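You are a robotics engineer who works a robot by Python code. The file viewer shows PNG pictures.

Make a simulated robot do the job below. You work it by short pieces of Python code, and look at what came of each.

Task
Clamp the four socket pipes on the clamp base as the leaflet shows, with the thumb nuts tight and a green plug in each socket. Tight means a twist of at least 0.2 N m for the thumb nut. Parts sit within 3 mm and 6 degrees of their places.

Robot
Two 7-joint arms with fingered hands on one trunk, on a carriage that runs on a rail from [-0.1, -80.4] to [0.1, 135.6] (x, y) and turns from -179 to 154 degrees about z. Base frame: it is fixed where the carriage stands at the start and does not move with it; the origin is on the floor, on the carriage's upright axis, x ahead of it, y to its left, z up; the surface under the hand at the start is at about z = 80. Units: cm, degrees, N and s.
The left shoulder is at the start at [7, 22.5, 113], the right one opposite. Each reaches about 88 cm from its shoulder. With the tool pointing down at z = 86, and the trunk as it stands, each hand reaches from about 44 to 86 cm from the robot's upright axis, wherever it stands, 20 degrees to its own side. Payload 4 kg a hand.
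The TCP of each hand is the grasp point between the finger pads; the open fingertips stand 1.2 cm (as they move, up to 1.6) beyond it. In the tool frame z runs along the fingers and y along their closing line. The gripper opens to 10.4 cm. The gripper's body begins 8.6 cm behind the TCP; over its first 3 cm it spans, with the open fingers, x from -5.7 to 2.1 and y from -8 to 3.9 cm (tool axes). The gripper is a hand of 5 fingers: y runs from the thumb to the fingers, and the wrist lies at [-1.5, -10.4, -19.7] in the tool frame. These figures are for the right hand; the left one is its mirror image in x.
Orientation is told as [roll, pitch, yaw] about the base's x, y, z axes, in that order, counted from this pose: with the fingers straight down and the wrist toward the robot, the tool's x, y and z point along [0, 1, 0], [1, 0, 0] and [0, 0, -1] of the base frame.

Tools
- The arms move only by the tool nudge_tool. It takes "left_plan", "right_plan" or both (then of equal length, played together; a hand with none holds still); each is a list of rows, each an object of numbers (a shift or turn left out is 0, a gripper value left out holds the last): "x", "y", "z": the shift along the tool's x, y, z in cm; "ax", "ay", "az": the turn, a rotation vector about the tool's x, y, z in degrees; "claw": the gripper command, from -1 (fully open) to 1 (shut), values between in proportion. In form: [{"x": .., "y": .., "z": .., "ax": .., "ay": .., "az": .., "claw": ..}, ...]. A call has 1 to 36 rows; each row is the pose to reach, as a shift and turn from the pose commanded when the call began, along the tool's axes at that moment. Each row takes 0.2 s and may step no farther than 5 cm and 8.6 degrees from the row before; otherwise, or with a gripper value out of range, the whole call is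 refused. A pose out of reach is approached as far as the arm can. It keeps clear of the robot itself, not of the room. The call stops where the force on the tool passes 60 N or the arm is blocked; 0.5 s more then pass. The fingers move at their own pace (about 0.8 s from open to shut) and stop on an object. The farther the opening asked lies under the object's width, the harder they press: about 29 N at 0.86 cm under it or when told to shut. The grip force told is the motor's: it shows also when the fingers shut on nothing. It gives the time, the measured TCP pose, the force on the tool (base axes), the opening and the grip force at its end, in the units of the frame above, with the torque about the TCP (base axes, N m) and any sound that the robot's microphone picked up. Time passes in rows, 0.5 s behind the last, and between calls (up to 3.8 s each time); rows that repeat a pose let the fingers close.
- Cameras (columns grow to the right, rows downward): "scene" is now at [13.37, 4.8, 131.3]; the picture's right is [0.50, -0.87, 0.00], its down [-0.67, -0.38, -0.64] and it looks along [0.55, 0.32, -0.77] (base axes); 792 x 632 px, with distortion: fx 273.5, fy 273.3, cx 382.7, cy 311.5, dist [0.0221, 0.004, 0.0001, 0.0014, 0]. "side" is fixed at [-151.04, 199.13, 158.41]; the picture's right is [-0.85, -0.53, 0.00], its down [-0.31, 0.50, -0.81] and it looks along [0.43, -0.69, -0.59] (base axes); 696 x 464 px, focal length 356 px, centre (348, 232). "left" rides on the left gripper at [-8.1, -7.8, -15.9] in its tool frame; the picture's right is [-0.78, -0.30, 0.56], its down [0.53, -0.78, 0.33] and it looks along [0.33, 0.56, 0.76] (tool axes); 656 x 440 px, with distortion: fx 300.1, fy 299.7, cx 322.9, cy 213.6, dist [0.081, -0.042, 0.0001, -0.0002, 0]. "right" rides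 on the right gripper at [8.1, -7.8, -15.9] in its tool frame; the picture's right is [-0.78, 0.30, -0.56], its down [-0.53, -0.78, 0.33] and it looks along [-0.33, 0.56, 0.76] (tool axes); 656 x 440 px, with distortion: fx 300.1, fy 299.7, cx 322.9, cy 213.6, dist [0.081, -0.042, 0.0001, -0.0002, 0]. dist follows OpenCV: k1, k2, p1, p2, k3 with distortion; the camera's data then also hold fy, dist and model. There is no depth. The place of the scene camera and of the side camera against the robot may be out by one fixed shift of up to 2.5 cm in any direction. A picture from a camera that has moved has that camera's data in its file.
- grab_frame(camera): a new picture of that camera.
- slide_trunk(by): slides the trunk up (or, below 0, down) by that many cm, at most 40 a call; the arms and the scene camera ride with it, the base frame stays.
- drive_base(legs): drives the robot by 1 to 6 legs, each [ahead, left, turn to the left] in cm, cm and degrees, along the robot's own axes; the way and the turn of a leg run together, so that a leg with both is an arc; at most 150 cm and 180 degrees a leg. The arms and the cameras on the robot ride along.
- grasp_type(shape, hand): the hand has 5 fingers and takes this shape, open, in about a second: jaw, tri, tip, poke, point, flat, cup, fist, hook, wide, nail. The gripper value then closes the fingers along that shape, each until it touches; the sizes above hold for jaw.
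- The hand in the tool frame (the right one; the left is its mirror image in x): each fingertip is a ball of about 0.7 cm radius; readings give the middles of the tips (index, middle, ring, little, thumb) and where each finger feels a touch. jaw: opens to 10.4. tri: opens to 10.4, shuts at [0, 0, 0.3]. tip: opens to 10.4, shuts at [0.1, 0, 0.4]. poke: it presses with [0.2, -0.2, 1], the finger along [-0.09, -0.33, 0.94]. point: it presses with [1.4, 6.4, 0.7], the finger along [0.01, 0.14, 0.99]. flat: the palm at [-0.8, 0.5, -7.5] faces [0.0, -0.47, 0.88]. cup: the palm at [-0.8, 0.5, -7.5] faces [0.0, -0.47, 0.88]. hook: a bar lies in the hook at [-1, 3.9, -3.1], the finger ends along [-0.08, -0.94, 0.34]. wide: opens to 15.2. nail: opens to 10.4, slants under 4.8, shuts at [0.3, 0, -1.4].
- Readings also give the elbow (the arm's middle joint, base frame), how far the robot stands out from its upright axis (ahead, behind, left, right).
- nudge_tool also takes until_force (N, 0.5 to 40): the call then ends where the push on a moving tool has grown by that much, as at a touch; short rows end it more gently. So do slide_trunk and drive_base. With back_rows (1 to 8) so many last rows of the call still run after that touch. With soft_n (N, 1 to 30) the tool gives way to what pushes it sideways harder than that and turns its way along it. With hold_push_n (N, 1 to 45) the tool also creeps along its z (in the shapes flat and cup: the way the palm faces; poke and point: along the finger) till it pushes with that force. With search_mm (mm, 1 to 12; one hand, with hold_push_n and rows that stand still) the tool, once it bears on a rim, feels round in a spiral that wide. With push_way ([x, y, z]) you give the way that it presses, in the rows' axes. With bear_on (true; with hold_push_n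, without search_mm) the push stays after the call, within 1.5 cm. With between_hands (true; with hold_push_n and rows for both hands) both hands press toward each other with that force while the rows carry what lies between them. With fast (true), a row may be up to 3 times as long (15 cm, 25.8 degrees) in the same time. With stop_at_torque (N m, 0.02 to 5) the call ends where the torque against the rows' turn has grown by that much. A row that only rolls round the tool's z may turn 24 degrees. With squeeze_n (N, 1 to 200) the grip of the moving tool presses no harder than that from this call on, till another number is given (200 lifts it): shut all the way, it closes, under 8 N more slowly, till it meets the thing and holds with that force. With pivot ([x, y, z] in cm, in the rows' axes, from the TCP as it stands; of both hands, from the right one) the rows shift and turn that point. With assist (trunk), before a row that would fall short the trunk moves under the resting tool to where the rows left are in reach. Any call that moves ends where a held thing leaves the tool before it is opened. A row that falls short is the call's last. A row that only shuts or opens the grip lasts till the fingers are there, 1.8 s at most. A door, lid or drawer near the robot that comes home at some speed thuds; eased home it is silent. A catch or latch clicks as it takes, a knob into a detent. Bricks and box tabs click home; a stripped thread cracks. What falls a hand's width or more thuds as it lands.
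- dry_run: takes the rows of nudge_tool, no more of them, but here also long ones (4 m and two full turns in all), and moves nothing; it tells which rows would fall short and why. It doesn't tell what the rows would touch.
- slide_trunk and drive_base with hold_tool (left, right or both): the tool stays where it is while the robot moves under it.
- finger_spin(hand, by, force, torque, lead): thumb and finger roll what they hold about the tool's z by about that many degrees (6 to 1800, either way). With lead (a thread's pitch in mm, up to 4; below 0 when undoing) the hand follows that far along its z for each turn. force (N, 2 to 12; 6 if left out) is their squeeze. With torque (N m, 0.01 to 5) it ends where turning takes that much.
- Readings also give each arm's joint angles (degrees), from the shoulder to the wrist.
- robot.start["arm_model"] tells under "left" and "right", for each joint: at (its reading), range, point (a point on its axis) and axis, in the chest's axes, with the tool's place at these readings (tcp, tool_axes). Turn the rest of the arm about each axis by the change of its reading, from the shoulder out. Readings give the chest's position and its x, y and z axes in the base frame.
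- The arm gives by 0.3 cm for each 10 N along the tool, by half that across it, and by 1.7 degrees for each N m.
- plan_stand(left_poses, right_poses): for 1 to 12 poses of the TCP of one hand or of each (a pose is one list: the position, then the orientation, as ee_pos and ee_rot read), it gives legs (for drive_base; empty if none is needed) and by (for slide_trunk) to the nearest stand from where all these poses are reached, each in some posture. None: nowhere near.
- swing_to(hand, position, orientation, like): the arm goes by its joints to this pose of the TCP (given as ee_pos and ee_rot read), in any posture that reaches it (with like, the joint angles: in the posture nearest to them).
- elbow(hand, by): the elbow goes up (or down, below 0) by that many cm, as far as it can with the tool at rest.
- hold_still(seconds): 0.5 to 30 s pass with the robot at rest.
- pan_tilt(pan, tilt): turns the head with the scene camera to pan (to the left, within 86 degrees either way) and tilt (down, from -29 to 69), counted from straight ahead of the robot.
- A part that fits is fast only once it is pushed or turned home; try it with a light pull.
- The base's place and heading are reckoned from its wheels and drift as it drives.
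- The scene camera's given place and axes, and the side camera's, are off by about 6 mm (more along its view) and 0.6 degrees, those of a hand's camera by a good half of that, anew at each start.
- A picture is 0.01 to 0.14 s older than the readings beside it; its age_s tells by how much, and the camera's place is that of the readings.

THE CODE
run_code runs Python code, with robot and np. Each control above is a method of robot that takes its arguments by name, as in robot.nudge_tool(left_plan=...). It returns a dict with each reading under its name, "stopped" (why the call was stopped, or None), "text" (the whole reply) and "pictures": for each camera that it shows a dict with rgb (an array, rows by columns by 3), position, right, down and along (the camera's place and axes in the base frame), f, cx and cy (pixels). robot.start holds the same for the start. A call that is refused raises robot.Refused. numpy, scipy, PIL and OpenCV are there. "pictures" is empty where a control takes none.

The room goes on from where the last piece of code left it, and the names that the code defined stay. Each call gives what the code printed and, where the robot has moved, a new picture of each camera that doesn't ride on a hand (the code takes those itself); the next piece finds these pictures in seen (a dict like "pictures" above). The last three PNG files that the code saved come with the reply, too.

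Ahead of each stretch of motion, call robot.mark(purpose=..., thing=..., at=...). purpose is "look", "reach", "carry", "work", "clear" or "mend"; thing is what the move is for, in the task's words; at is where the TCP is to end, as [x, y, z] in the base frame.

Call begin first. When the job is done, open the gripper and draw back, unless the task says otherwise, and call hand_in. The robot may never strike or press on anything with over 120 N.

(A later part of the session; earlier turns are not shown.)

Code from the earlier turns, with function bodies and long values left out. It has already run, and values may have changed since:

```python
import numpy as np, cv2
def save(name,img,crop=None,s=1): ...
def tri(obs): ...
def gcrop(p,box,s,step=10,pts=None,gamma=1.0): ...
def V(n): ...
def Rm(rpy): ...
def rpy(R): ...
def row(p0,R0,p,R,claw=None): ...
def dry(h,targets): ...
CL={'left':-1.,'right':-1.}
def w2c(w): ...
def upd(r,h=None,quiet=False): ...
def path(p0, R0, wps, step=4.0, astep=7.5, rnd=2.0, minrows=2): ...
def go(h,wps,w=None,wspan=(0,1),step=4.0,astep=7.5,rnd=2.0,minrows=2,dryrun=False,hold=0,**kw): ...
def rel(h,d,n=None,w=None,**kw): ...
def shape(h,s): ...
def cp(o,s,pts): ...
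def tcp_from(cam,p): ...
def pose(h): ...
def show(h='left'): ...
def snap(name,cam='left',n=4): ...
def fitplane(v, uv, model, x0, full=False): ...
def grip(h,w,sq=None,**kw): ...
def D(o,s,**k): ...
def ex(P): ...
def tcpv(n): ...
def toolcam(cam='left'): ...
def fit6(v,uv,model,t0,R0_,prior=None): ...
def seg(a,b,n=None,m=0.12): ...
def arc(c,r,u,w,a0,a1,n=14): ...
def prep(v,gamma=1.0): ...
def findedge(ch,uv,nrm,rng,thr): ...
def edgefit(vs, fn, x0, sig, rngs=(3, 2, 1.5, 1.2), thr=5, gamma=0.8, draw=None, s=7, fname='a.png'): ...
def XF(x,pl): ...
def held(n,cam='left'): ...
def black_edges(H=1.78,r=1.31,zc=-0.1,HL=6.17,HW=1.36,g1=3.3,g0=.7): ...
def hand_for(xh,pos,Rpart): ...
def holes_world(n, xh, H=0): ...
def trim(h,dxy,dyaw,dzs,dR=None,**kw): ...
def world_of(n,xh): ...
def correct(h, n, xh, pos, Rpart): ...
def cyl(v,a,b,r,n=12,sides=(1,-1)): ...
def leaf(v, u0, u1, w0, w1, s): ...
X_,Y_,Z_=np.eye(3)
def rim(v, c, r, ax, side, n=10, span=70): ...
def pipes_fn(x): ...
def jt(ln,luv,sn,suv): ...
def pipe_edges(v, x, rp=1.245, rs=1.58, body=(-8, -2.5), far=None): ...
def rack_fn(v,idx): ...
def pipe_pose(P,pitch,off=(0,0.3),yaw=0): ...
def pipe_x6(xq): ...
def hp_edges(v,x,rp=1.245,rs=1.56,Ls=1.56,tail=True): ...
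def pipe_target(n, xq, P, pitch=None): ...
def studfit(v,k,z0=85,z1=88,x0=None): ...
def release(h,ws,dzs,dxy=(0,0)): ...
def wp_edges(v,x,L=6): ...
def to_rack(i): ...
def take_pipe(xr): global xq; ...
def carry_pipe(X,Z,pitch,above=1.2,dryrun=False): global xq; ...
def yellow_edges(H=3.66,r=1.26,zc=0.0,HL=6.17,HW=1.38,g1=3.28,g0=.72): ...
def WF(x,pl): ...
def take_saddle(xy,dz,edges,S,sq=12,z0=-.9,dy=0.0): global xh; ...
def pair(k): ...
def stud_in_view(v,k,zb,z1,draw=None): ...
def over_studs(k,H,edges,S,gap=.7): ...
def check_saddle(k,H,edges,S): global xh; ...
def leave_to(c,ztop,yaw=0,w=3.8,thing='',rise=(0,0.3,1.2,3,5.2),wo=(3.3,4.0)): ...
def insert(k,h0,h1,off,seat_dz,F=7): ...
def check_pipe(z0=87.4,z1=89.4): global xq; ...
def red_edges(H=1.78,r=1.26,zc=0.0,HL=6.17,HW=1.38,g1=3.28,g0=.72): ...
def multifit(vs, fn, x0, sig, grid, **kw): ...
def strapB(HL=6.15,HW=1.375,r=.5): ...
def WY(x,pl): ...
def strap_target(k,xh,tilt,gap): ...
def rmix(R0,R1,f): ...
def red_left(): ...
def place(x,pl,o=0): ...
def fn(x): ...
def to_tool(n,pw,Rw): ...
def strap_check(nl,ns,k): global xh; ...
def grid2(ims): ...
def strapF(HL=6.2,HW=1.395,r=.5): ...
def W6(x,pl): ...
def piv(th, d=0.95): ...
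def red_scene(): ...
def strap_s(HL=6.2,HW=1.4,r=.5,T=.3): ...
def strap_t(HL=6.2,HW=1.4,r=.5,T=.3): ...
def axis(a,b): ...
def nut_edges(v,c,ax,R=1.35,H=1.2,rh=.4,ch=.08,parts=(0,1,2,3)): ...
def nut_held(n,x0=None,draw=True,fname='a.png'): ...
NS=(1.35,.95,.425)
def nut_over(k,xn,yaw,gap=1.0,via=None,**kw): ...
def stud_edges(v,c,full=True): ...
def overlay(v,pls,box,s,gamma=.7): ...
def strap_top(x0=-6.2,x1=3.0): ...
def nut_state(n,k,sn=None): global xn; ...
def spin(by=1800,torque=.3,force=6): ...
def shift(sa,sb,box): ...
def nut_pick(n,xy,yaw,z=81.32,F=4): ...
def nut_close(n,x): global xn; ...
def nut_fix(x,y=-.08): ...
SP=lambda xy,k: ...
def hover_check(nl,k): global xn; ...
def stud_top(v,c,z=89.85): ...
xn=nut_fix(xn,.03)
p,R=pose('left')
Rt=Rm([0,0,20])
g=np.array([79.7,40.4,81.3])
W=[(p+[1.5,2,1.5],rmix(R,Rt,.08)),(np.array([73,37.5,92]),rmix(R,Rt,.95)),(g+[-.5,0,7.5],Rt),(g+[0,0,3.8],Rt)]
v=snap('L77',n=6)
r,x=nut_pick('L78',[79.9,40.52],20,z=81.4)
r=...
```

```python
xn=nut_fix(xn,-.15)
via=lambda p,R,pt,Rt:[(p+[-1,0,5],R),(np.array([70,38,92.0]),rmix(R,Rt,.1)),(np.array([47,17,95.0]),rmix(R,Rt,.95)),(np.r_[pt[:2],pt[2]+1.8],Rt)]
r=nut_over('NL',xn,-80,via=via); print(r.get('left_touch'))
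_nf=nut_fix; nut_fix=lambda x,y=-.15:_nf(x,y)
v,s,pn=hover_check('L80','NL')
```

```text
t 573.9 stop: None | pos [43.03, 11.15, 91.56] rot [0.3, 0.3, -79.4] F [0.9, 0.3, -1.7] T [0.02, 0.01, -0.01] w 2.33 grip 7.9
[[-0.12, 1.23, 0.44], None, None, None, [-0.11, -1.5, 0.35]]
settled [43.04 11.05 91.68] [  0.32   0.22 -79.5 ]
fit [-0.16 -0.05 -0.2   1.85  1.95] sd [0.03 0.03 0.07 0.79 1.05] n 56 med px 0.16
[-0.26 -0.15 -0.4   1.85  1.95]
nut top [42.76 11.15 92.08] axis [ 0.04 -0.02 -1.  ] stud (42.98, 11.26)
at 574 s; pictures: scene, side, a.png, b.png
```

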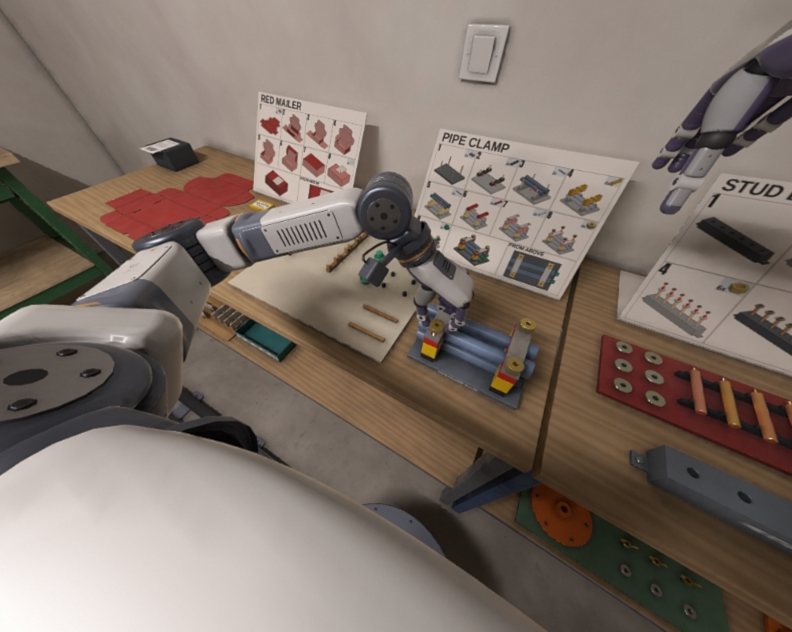

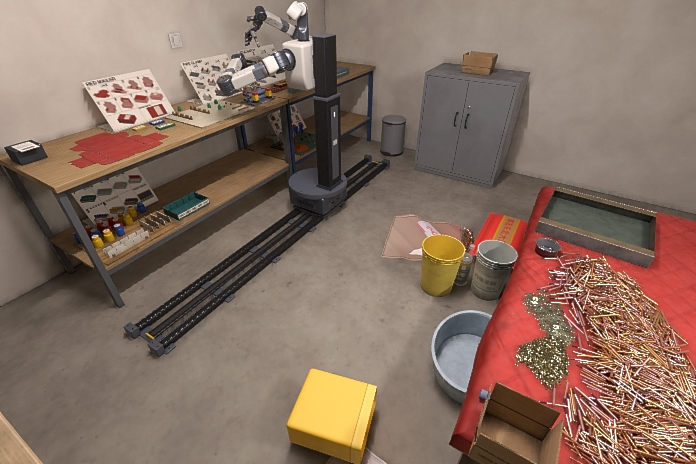

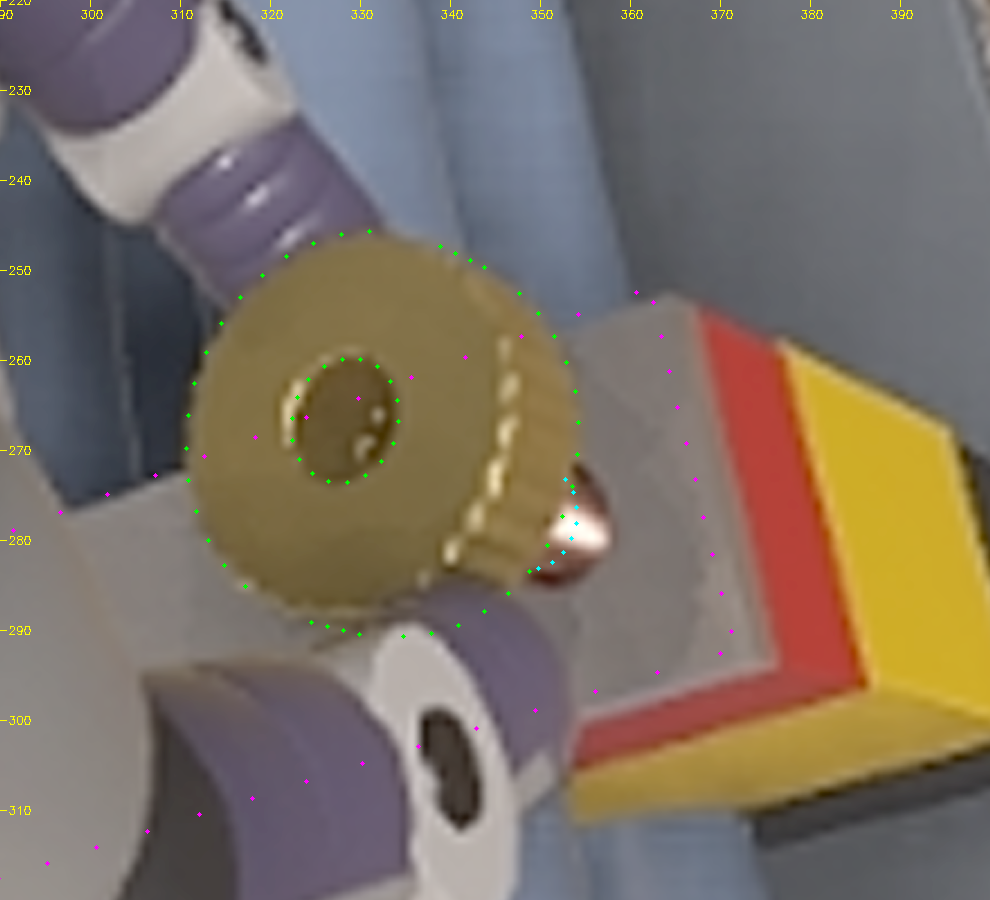

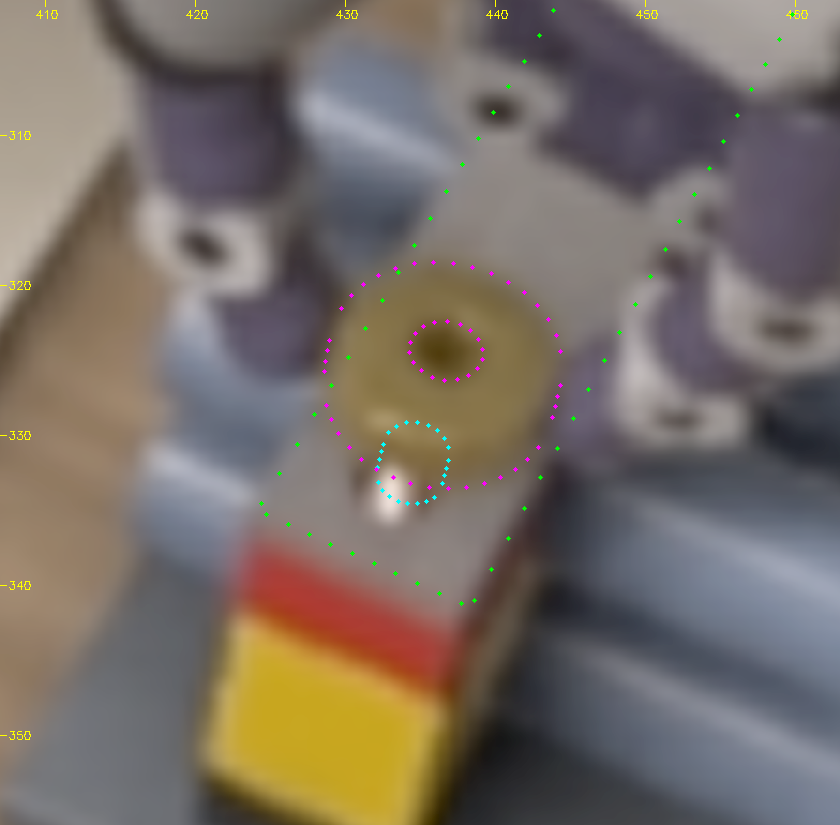

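```python
r=trim('left',[0,.17],0,[-.1,-.4,-.65,-.85,-1.0,-1.15,-1.3,-1.45,-1.6],until_force=3); print(r.get('left_touch'))
x_prev=nut_held('L80',xn,draw=False)
v,s,pn,axw=nut_state('L81','NL'); print(x_prev,xn)
def strap_near(): return [seg((-6.2,-1.395,0),(-6.2,1.395,0),12),seg((-6.2,-1.395,.37),(-4.9,-1.395,.37),8),seg((-6.2,-1.395,.37),(-6.2,1.395,.37),12),seg((-2.8,1.395,0),(-1.5,1.395,0),6)]
def rel_nut(n,k):
    w=V(n); c,a=pair(k[1]); t=held(n); x=nut_held(n,np.array([-.05,0,-.2,1,1]),draw=False); pn,_=world_of(n,np.r_[x[:3],0,0,0])
    y=multifit([w],lambda q:[WF(q,strap_near()[1:3]+[seg((-6.2,-1.395,2.14),(-6.2,1.395,2.14),10),seg((-6.2,-1.395,2.14),(-4.4,-1.395,2.14),8)])],[*c,89.2,a],[.3,.3,.03,.3],[(0,np.arange(-.3,.31,.08)),(1,np.arange(-.3,.31,.08))],draw=(300,230,400,320),s=7,fname='c.png')
    print(n,'nut - near hole',pn-(y[:3]+[-4.8,0,0]))
rel_nut('L64','NR'); rel_nut('L65','NR'); rel_nut('L81','NL')
```

```text
t 575.8 stop: stopped in row 7 (left hand): the force on the tool changed by as much as was asked; the commanded pose now lies on the row's line, as far along as the tool got | pos [43.2, 11.31, 90.86] rot [0.4, 0.2, -79.8] F [0.9, -0.1, 1.4] T [-0.03, -0.02, -0.01] w 2.34 grip 8.3
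[[-0.05, 1.23, 0.41], None, None, None, [-0.17, -1.45, 0.18]]
fit [-0.16 -0.05 -0.21  1.88  1.89] sd [0.03 0.03 0.07 0.79 1.06] n 56 med px 0.16
settled [43.16 11.21 90.84] [  0.39   0.28 -79.79]
fit [-0.18 -0.01 -0.24  0.18  2.06] sd [0.03 0.03 0.07 0.76 0.96] n 55 med px 0.06
nut top [42.98 11.19 91.08] axis [ 0.02 -0.03 -1.  ] bottom [43.   11.15 89.73] stud (42.98, 11.26)
[-0.16 -0.05 -0.21  1.88  1.89] [-0.18 -0.01 -0.24  0.18  2.06]
fit [-0.01  0.02 -0.13  1.48  1.14] sd [0.03 0.03 0.07 0.8  1.06] n 56 med px 0.07
fit [47.72 -2.59 89.2   0.06] sd [0.01 0.03 0.03 0.23] n 38 med px 0.08
L64 nut - near hole [ 0.11 -0.18  1.82]
fit [-0.09 -0.03 -0.07  0.49  1.14] sd [0.04 0.04 0.08 0.8  1.  ] n 56 med px 0.13
fit [47.64 -2.49 89.2  -0.02] sd [0.01 0.03 0.03 0.25] n 38 med px 0.09
L65 nut - near hole [ 0.07 -0.14  1.33]
fit [-0.17  0.   -0.21  0.17  2.29] sd [0.03 0.03 0.06 0.77 0.95] n 55 med px 0.06
fit [47.61 11.32 89.19 -0.38] sd [0.02 0.05 0.03 0.5 ] n 38 med px 0.19
L81 nut - near hole [ 0.18 -0.14  1.86]
at 576 s; pictures: scene, side, a.png, b.png, c.png
```

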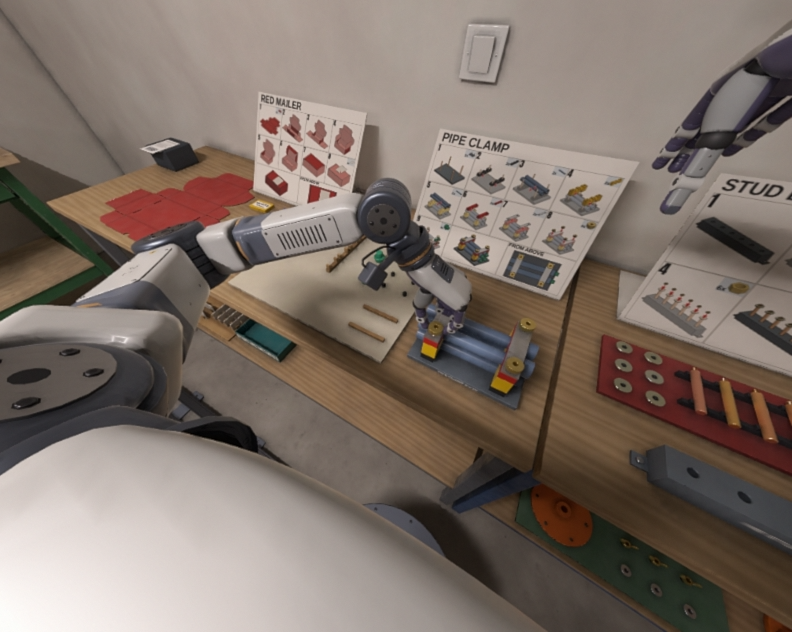

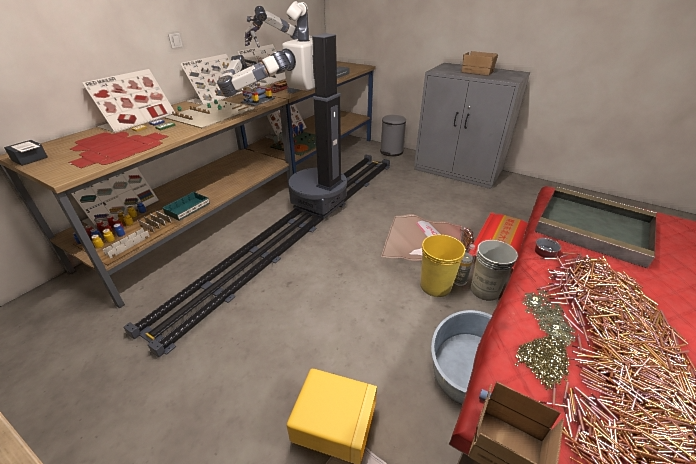

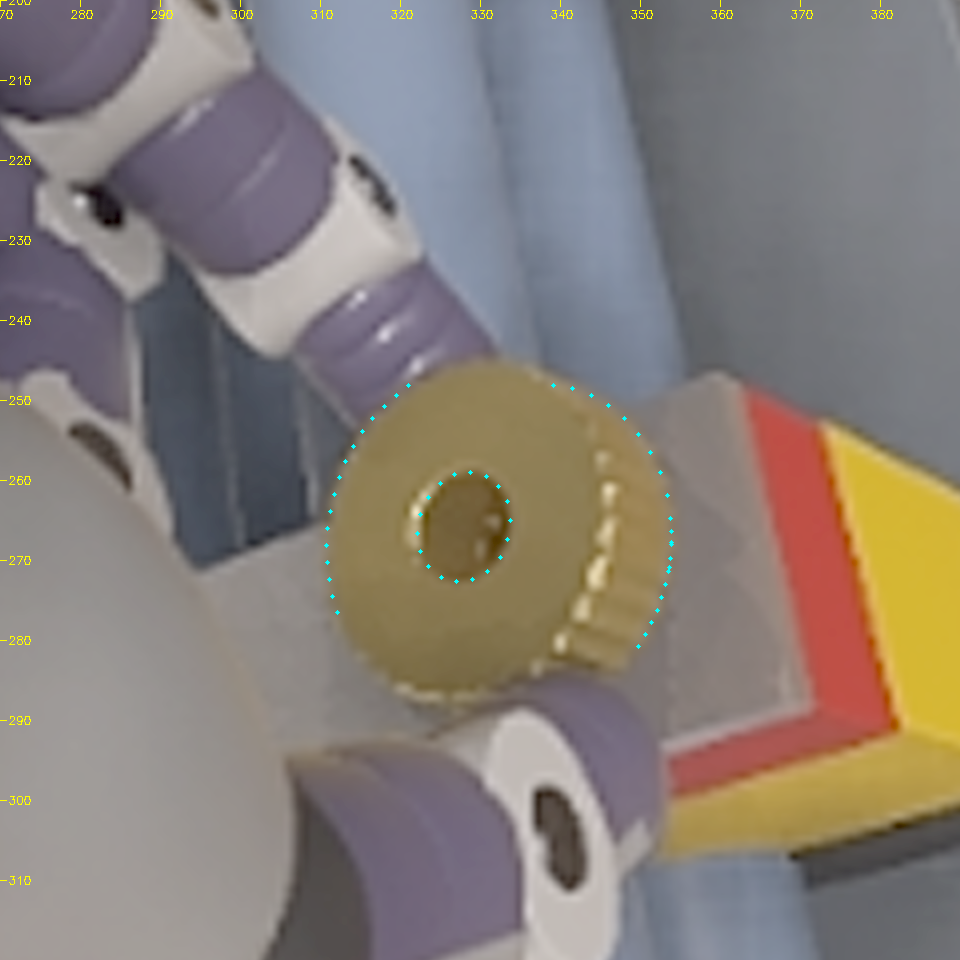

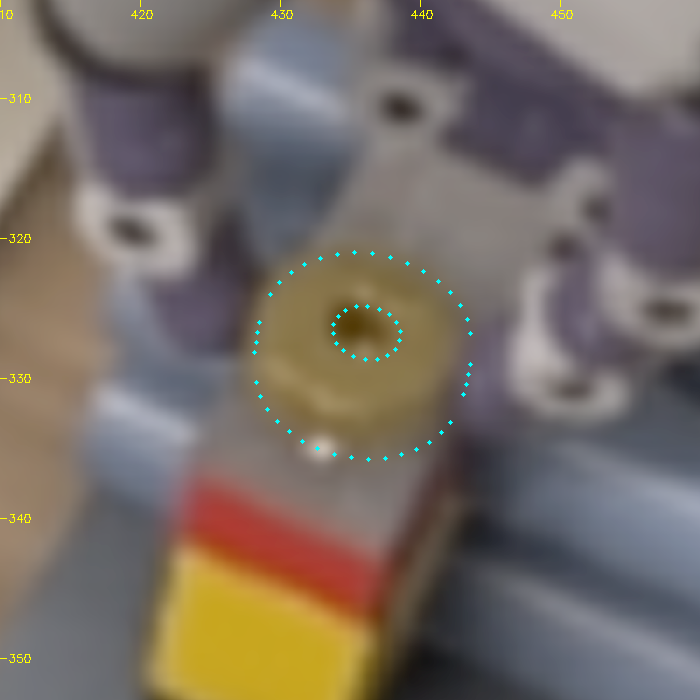

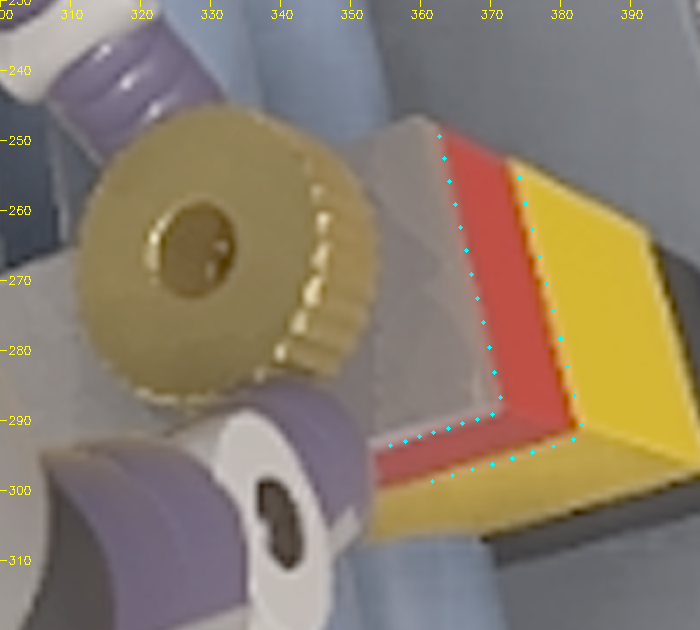

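```python
robot.mark(purpose='work',thing='thumb nut',at=[43.1,11.25,90.3])
r=spin(1800,.08)
v,s,pn,axw=nut_state('L82','NL'); rel_nut('L82','NL')
```

```text
t 635.1 stop: None | pos [43.14, 11.42, 90.25] rot [0.4, 0.2, -79.8] F [0.0, 0.1, 0.2] T [-0.02, 0.05, 0.02] w 2.6 grip 0.1
['fingers rolled: 1192.0', 'strokes: 30'] []
settled [43.23 11.37 90.47] [  0.37   0.29 -79.75]
fit [-0.19  0.05 -0.07  0.03  1.37] sd [0.03 0.03 0.07 0.75 0.92] n 56 med px 0.09
nut top [43.05 11.29 90.54] axis [ 0.01 -0.02 -1.  ] bottom [43.07 11.26 89.19] stud (42.98, 11.26)
fit [-0.19  0.05 -0.07  0.04  1.37] sd [0.03 0.03 0.07 0.75 0.92] n 56 med px 0.09
fit [47.69 11.38 89.19 -0.07] sd [0.02 0.04 0.04 0.36] n 38 med px 0.22
L82 nut - near hole [ 0.16 -0.09  1.35]
at 635 s; pictures: scene, side, a.png, b.png, c.png
```

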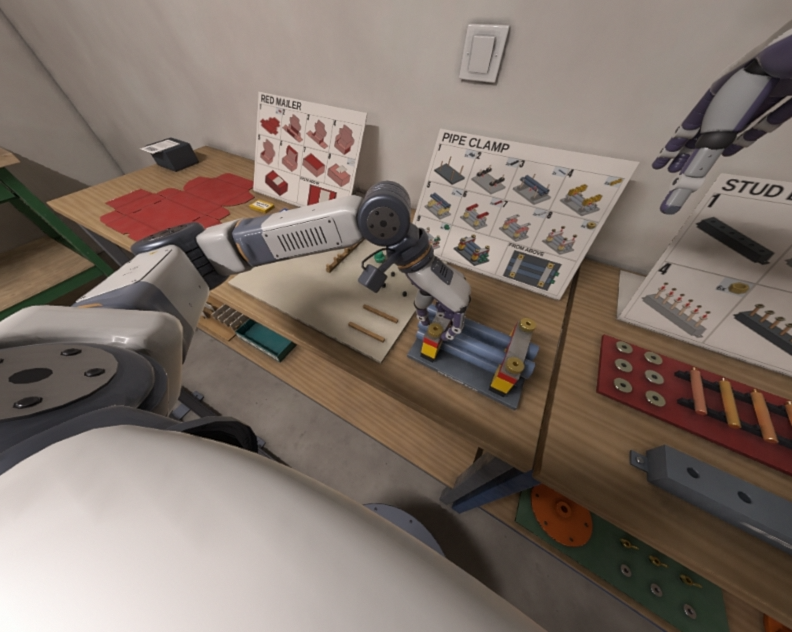

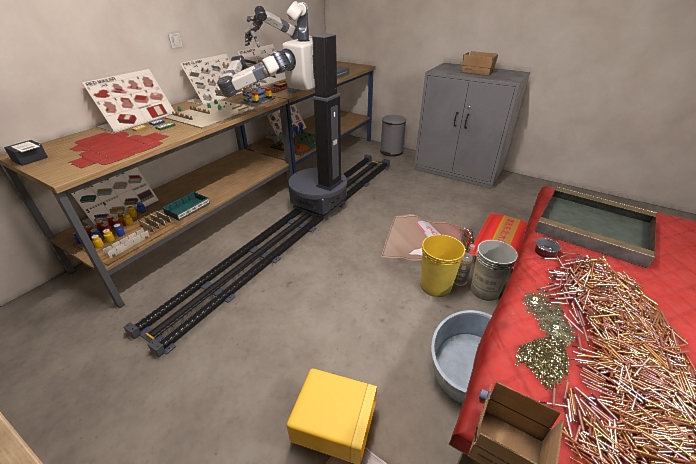

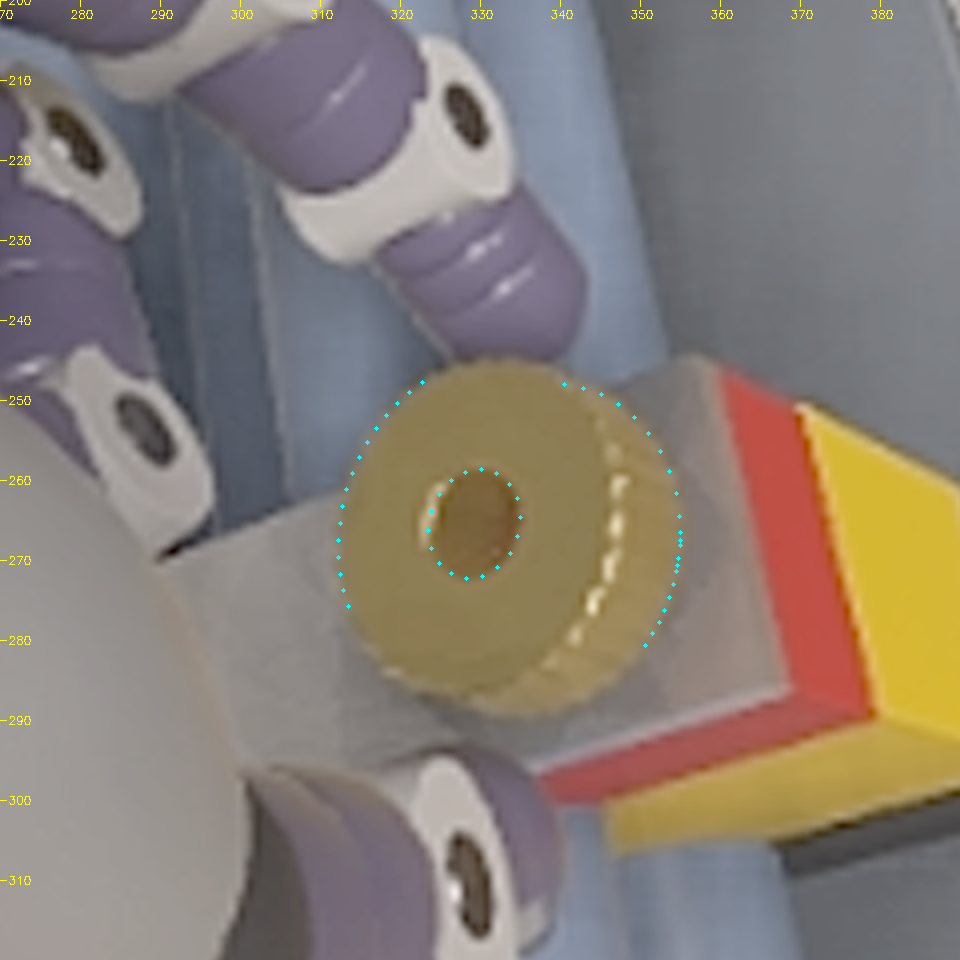

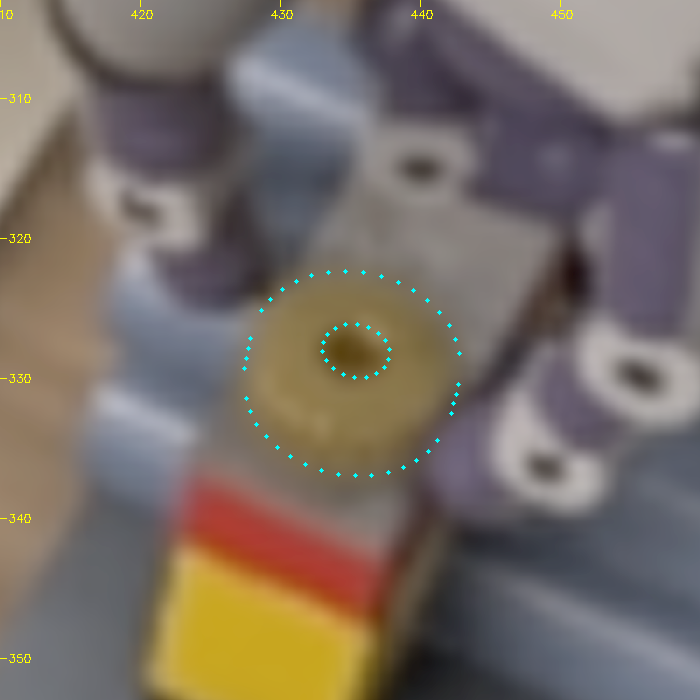

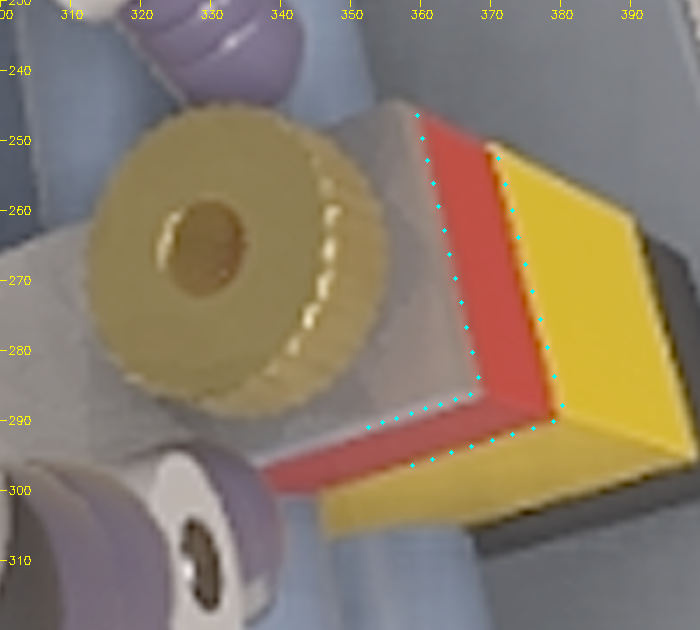

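```python
r=spin(720,.08)
v,s,pn,axw=nut_state('L83','NL')
print([l for l in r['text'].split('\n') if 'allow' in l], r['left_joint angles'])
print(robot.start['arm_model']['left'])
```

```text
t 666.0 stop: the twist at the wrist rose to the torque asked for | pos [43.29, 11.17, 90.25] rot [0.8, -0.1, -109.3] F [-0.3, 0.1, 0.3] T [-0.03, -0.02, 0.0] w 2.75 grip 0.0
['fingers rolled: 233.0', 'strokes: 8', 'stopped: the twist at the wrist rose to the torque asked for'] []
settled [43.2  11.24 90.22] [   0.9    -0.14 -109.3 ]
fit [-0.21  0.18 -0.17  0.12  1.41] sd [0.03 0.04 0.07 0.81 0.96] n 56 med px 0.08
nut top [42.94 11.15 90.38] axis [ 0.01 -0.03 -1.  ] bottom [42.95 11.1  89.03] stud (42.98, 11.26)
[] [59.3, 45.2, -57.2, 110.2, 101.6, -82.0, -51.0]
{'at': [72.54, 59.3, -18.91, 105.93, 69.93, -115.15, 25.89], 'range': [[-66.0, 170.0], [-23.0, 147.0], [-147.0, 147.0], [2.0, 144.0], [-164.0, 164.0], [-115.0, 115.0], [-172.0, 172.0]], 'point': [[7.0, 15.5, 0.0], [7.0, 22.5, 0.0], [11.96, 31.27, -1.56], [24.65, 51.4, -3.57], [29.94, 48.92, 5.08], [38.53, 40.32, 23.13], [41.84, 40.33, 18.74]], 'axis': [[0.0, -1.0, 0.0], [0.2999, 0.0, 0.954], [-0.487, -0.8599, 0.1531], [0.6788, -0.4829, -0.5531], [-0.3948, 0.3951, -0.8295], [-0.3485, -0.8997, -0.2627], [-0.6017, -0.0001, 0.7987]], 'slides': [False, False, False, False, False, False, False], 'tcp': [48.97, 38.83, 3.4], 'tool_axes': [[-0.0003, 1.0, -0.0001], [1.0, 0.0003, -0.0002], [-0.0002, -0.0001, -1.0]]}
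at 666 s; pictures: scene, side, a.png, b.png
```

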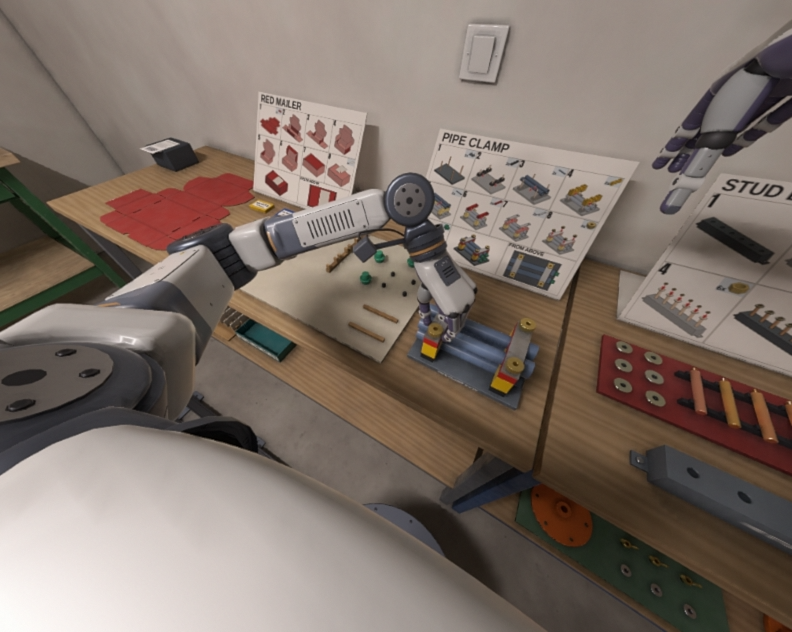

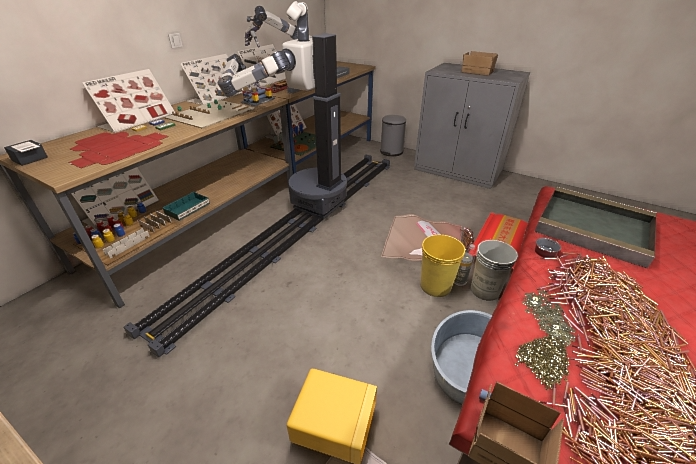

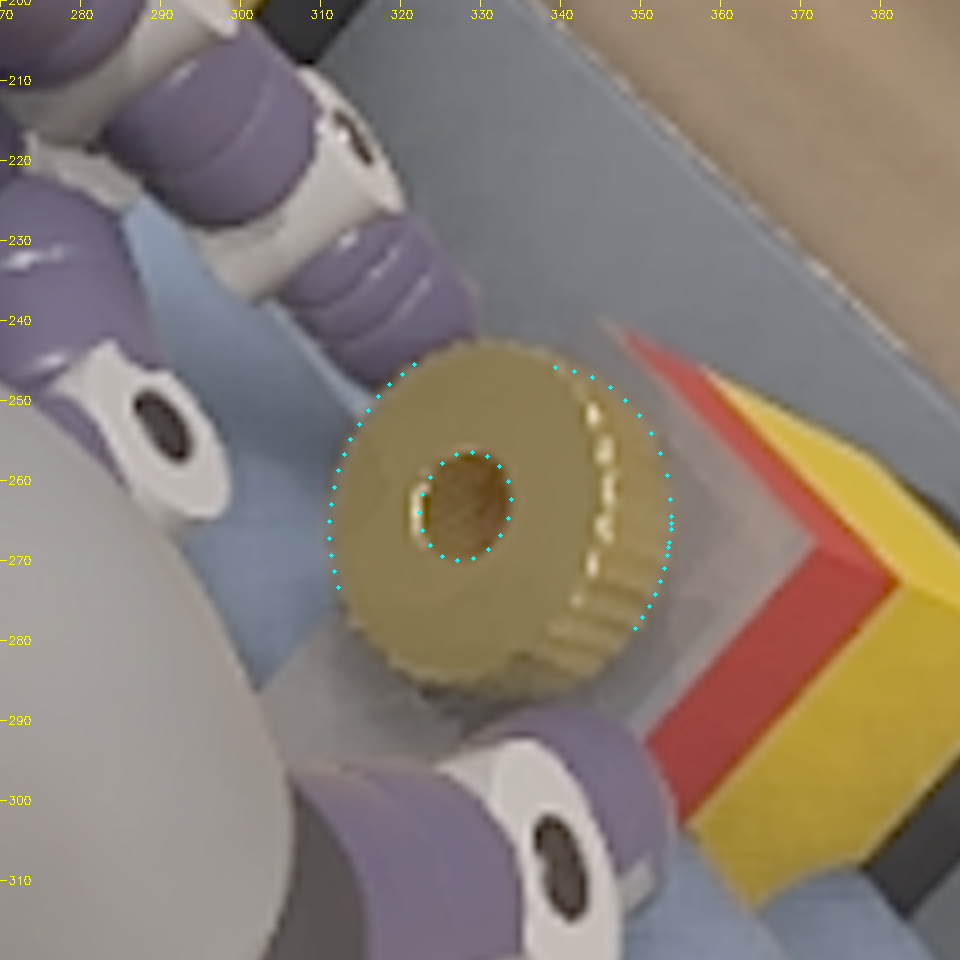

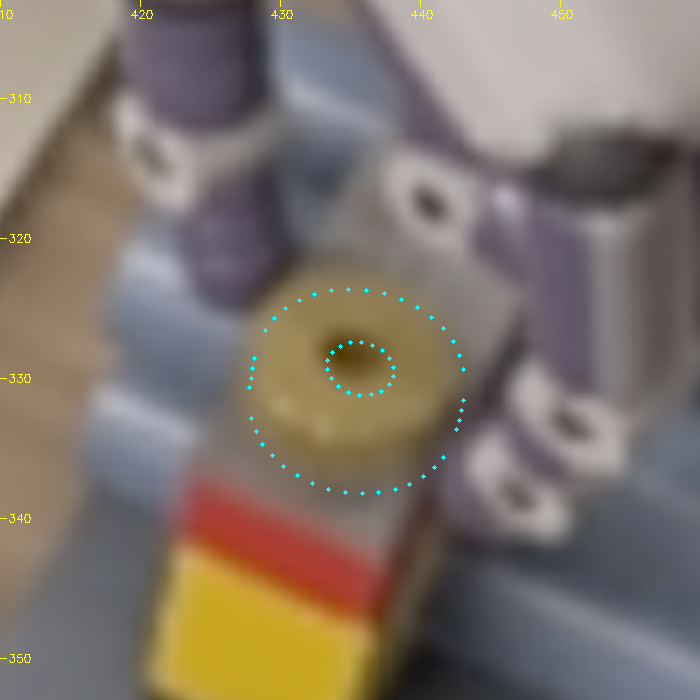

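```python
robot.mark(purpose='reach',thing='thumb nut',at=[42.9,11.2,90.3])
p,R=pose('left'); Rt=Rm([0,0,-20])
rows=[row(p,R,p,R,w2c(3.7)),row(p,R,p+[0,0,.9],R,w2c(3.7)),row(p,R,p+[0,0,2.0],rmix(R,Rt,.04)),row(p,R,p+[0,0,2.8],rmix(R,Rt,.12))]
r=upd(robot.nudge_tool(left_plan=rows),'left')
shape('left','tri')
g=np.array([42.95,11.27,92.6])+Rt@[-.2,0,0]
r=go('left',[(g,Rt)],w=4.0,wspan=(0,.7),astep=8.3,hold=1)
print(r['left_fingertips'],[l for l in r['text'].split('\n') if 'allow' in l])
v=snap('L84',n=6); s=snap('S84','scene',6); show()
x=edgefit([v],lambda x:[nut_edges(v,x[:3],Z_,*NS)],[42.95,11.27,90.55],[.3,.3,.05],rngs=(5,3,2,1.5),draw=(250,170,410,340),s=6)
```

```text
t 667.7 stop: None | pos [43.29, 11.26, 93.03] rot [0.7, 0.0, -98.3] F [-0.4, 0.4, 0.7] T [0.01, -0.01, -0.03] w 3.34 grip 0.1
t 668.6 stop: None | pos [43.26, 11.26, 92.99] rot [0.7, -0.1, -98.4] F [-0.1, 0.6, -0.1] T [0.03, 0.01, 0.02] w 9.47 grip 0.0
[[-0.85, 5.66, 0.4], [0.69, 5.17, 0.42], [2.52, -0.72, -5.67], [3.61, -0.93, -6.16], [0.02, -5.84, 0.25]]
t 671.9 stop: None | pos [43.09, 10.94, 92.72] rot [-0.1, 0.0, -20.0] F [0.4, 0.2, -0.4] T [0.02, -0.01, 0.0] w 3.9 grip 0.0
[[-0.88, 2.66, 0.34], [0.9, 2.63, 0.38], [2.53, -0.77, -5.56], [3.67, -0.81, -6.18], [-0.04, -2.8, 0.29]] ["left joints allow a turn about the tool's z of: [230.0, -100.0]"]
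settled [43.01 10.97 92.92] [ -0.17   0.21 -20.03]
fit [42.95 11.4  90.55] sd [0.02 0.01 0.04] n 51 med px 0.13
at 672 s; pictures: scene, side, a.png
```

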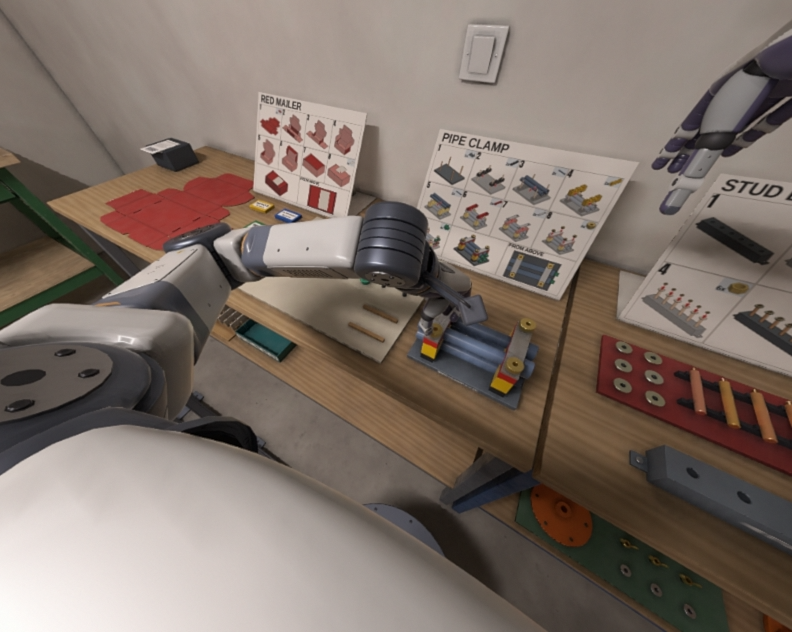

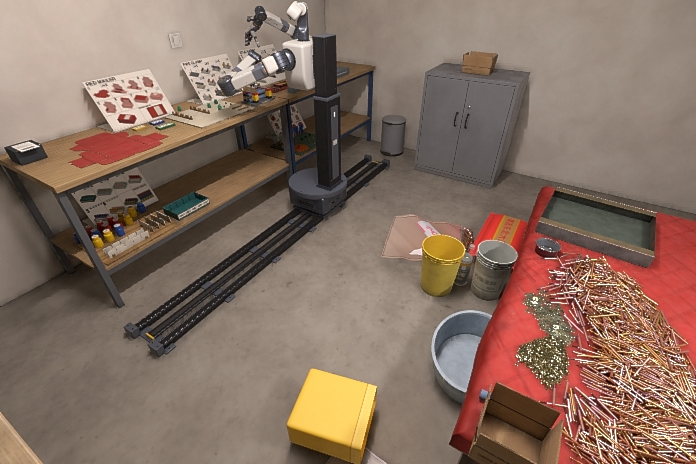

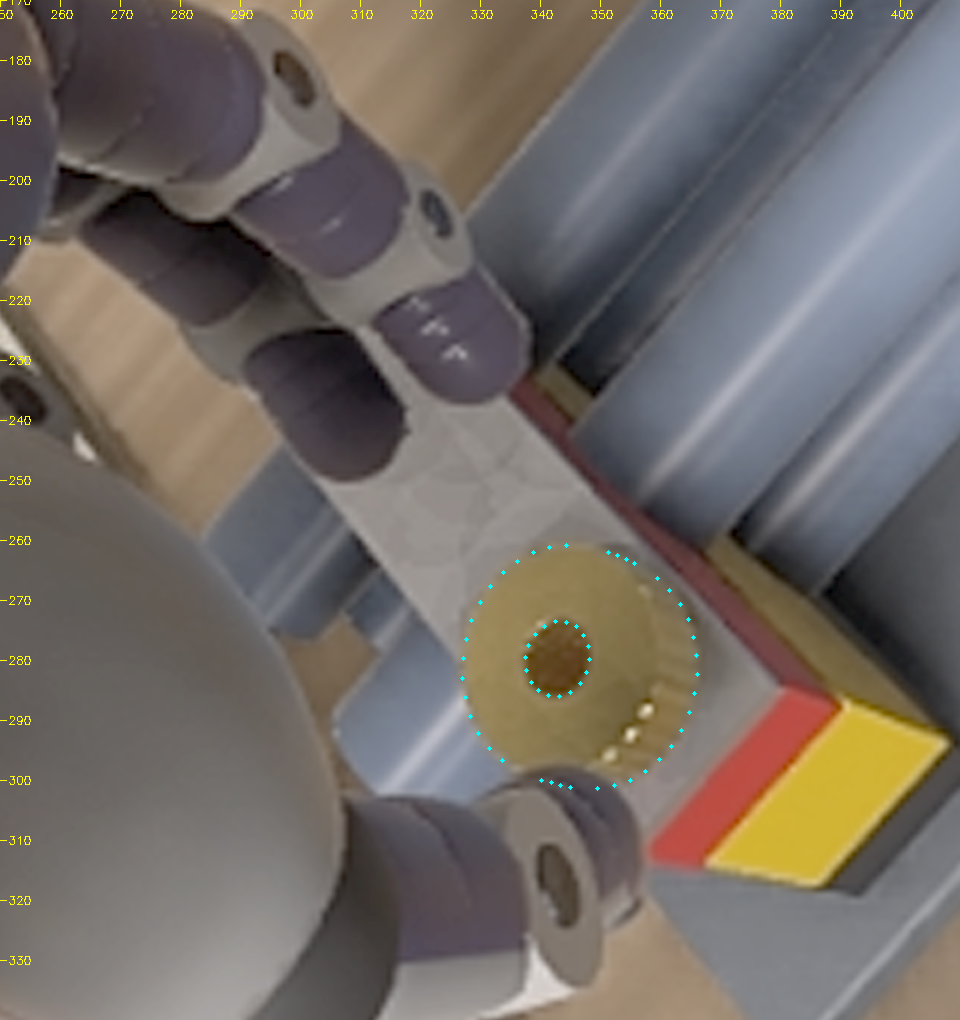

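```python
def tri_down(n,nprev,xw,z=90.36):
    p,R=tcpv(nprev); d=np.r_[xw[:2],z]-R@[0,.03,0]-p
    p0,R0=pose('left')
    rows=[row(p0,R0,p0+[d[0],d[1],d[2]*f],R0) for f in (.15,.45,.75,1,1)]
    r=upd(robot.nudge_tool(left_plan=rows,until_force=5),'left'); print(r.get('left_touch'))
    v=snap(n,n=6); p,R=tcpv(n)
    x=edgefit([v],lambda x:[nut_edges(v,x[:3],Z_,*NS)],[*xw[:2],90.55],[.3,.3,.03],rngs=(5,3,2,1.5),draw=(270,200,390,320),s=6)
    xt=R.T@(x-p); print('nut in tool',xt); return r,xt
r,xt=tri_down('L85','L84',x)
```

```text
t 673.4 stop: None | pos [42.99, 11.47, 90.29] rot [-0.1, 0.1, -20.0] F [0.3, 0.2, 0.8] T [-0.01, 0.01, -0.01] w 3.9 grip 0.1
None
fit [43.03 11.37 90.56] sd [0.02 0.01 0.03] n 56 med px 0.12
nut in tool [-0.09  0.04 -0.36]
at 673 s; pictures: scene, side, a.png
```

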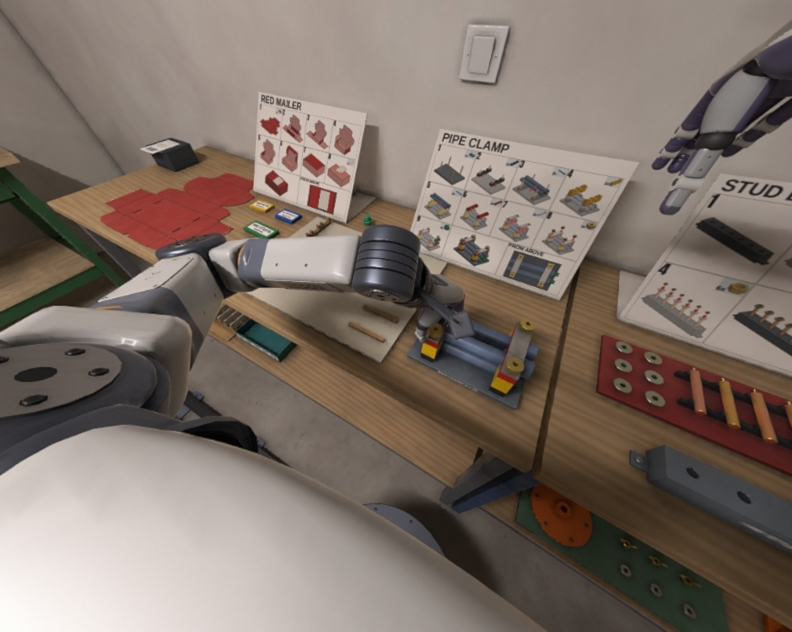

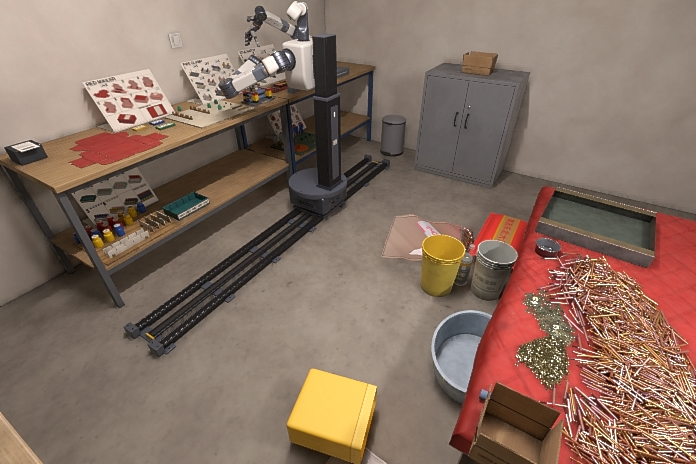

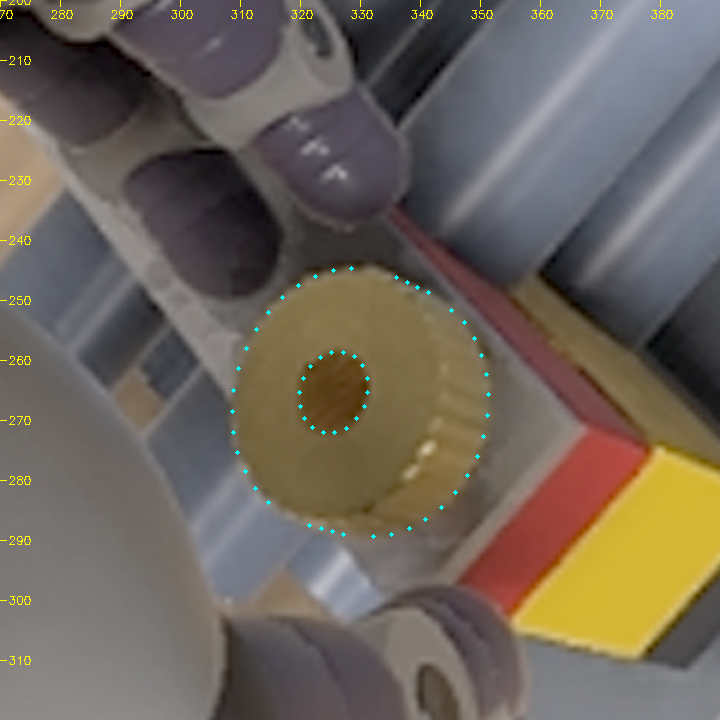

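```python
d=dict(x=-.08)
r=upd(robot.nudge_tool(left_plan=[d]+[dict(d,claw=1)]*4,squeeze_n=28),'left'); CL['left']=1.
print(r.get('left_touch'),r['left_fingertips'],r.get('left_mean force'))
def knurl_view(n,fname='a.png'):
    v=snap(n,n=6); p,R=tcpv(n); x=edgefit([v],lambda x:[nut_edges(v,x[:3],Z_,*NS,parts=(0,1))],np.r_[(p+R@[0,0,0])[:2],90.55],[.3,.3,.03],rngs=(5,3,2,1.5))
    print('nut',x,'in tool',R.T@(x-p),'yaw',rpy(R)); save(fname,gcrop(v,(270,200,390,320),7,gamma=.7)); return R.T@(x-p)
xt=knurl_view('L86')
```

```text
t 675.5 stop: None | pos [42.79, 11.71, 90.2] rot [-0.5, 0.1, -19.8] F [-1.4, 3.8, 3.3] T [-0.41, -0.08, -0.01] w 0.53 grip 27.8
[[-0.9, 1.58, 0.81], [0.99, 0.25, 0.3], None, None, [0.63, -0.54, -0.04]] [[-1.02, 1.56, 0.56], [1.05, 0.26, 0.0], [2.43, -0.69, -5.93], [3.69, -0.85, -6.43], [0.82, -0.55, 0.01]] [-0.27, 1.64, 2.61]
fit [42.69 11.65 90.55] sd [0.04 0.02 0.03] n 10 med px 0.41
nut [42.69 11.65 90.55] in tool [ 0.06 -0.07 -0.22] yaw [ -0.56   0.12 -19.81]
at 675 s; pictures: scene, side, a.png
```

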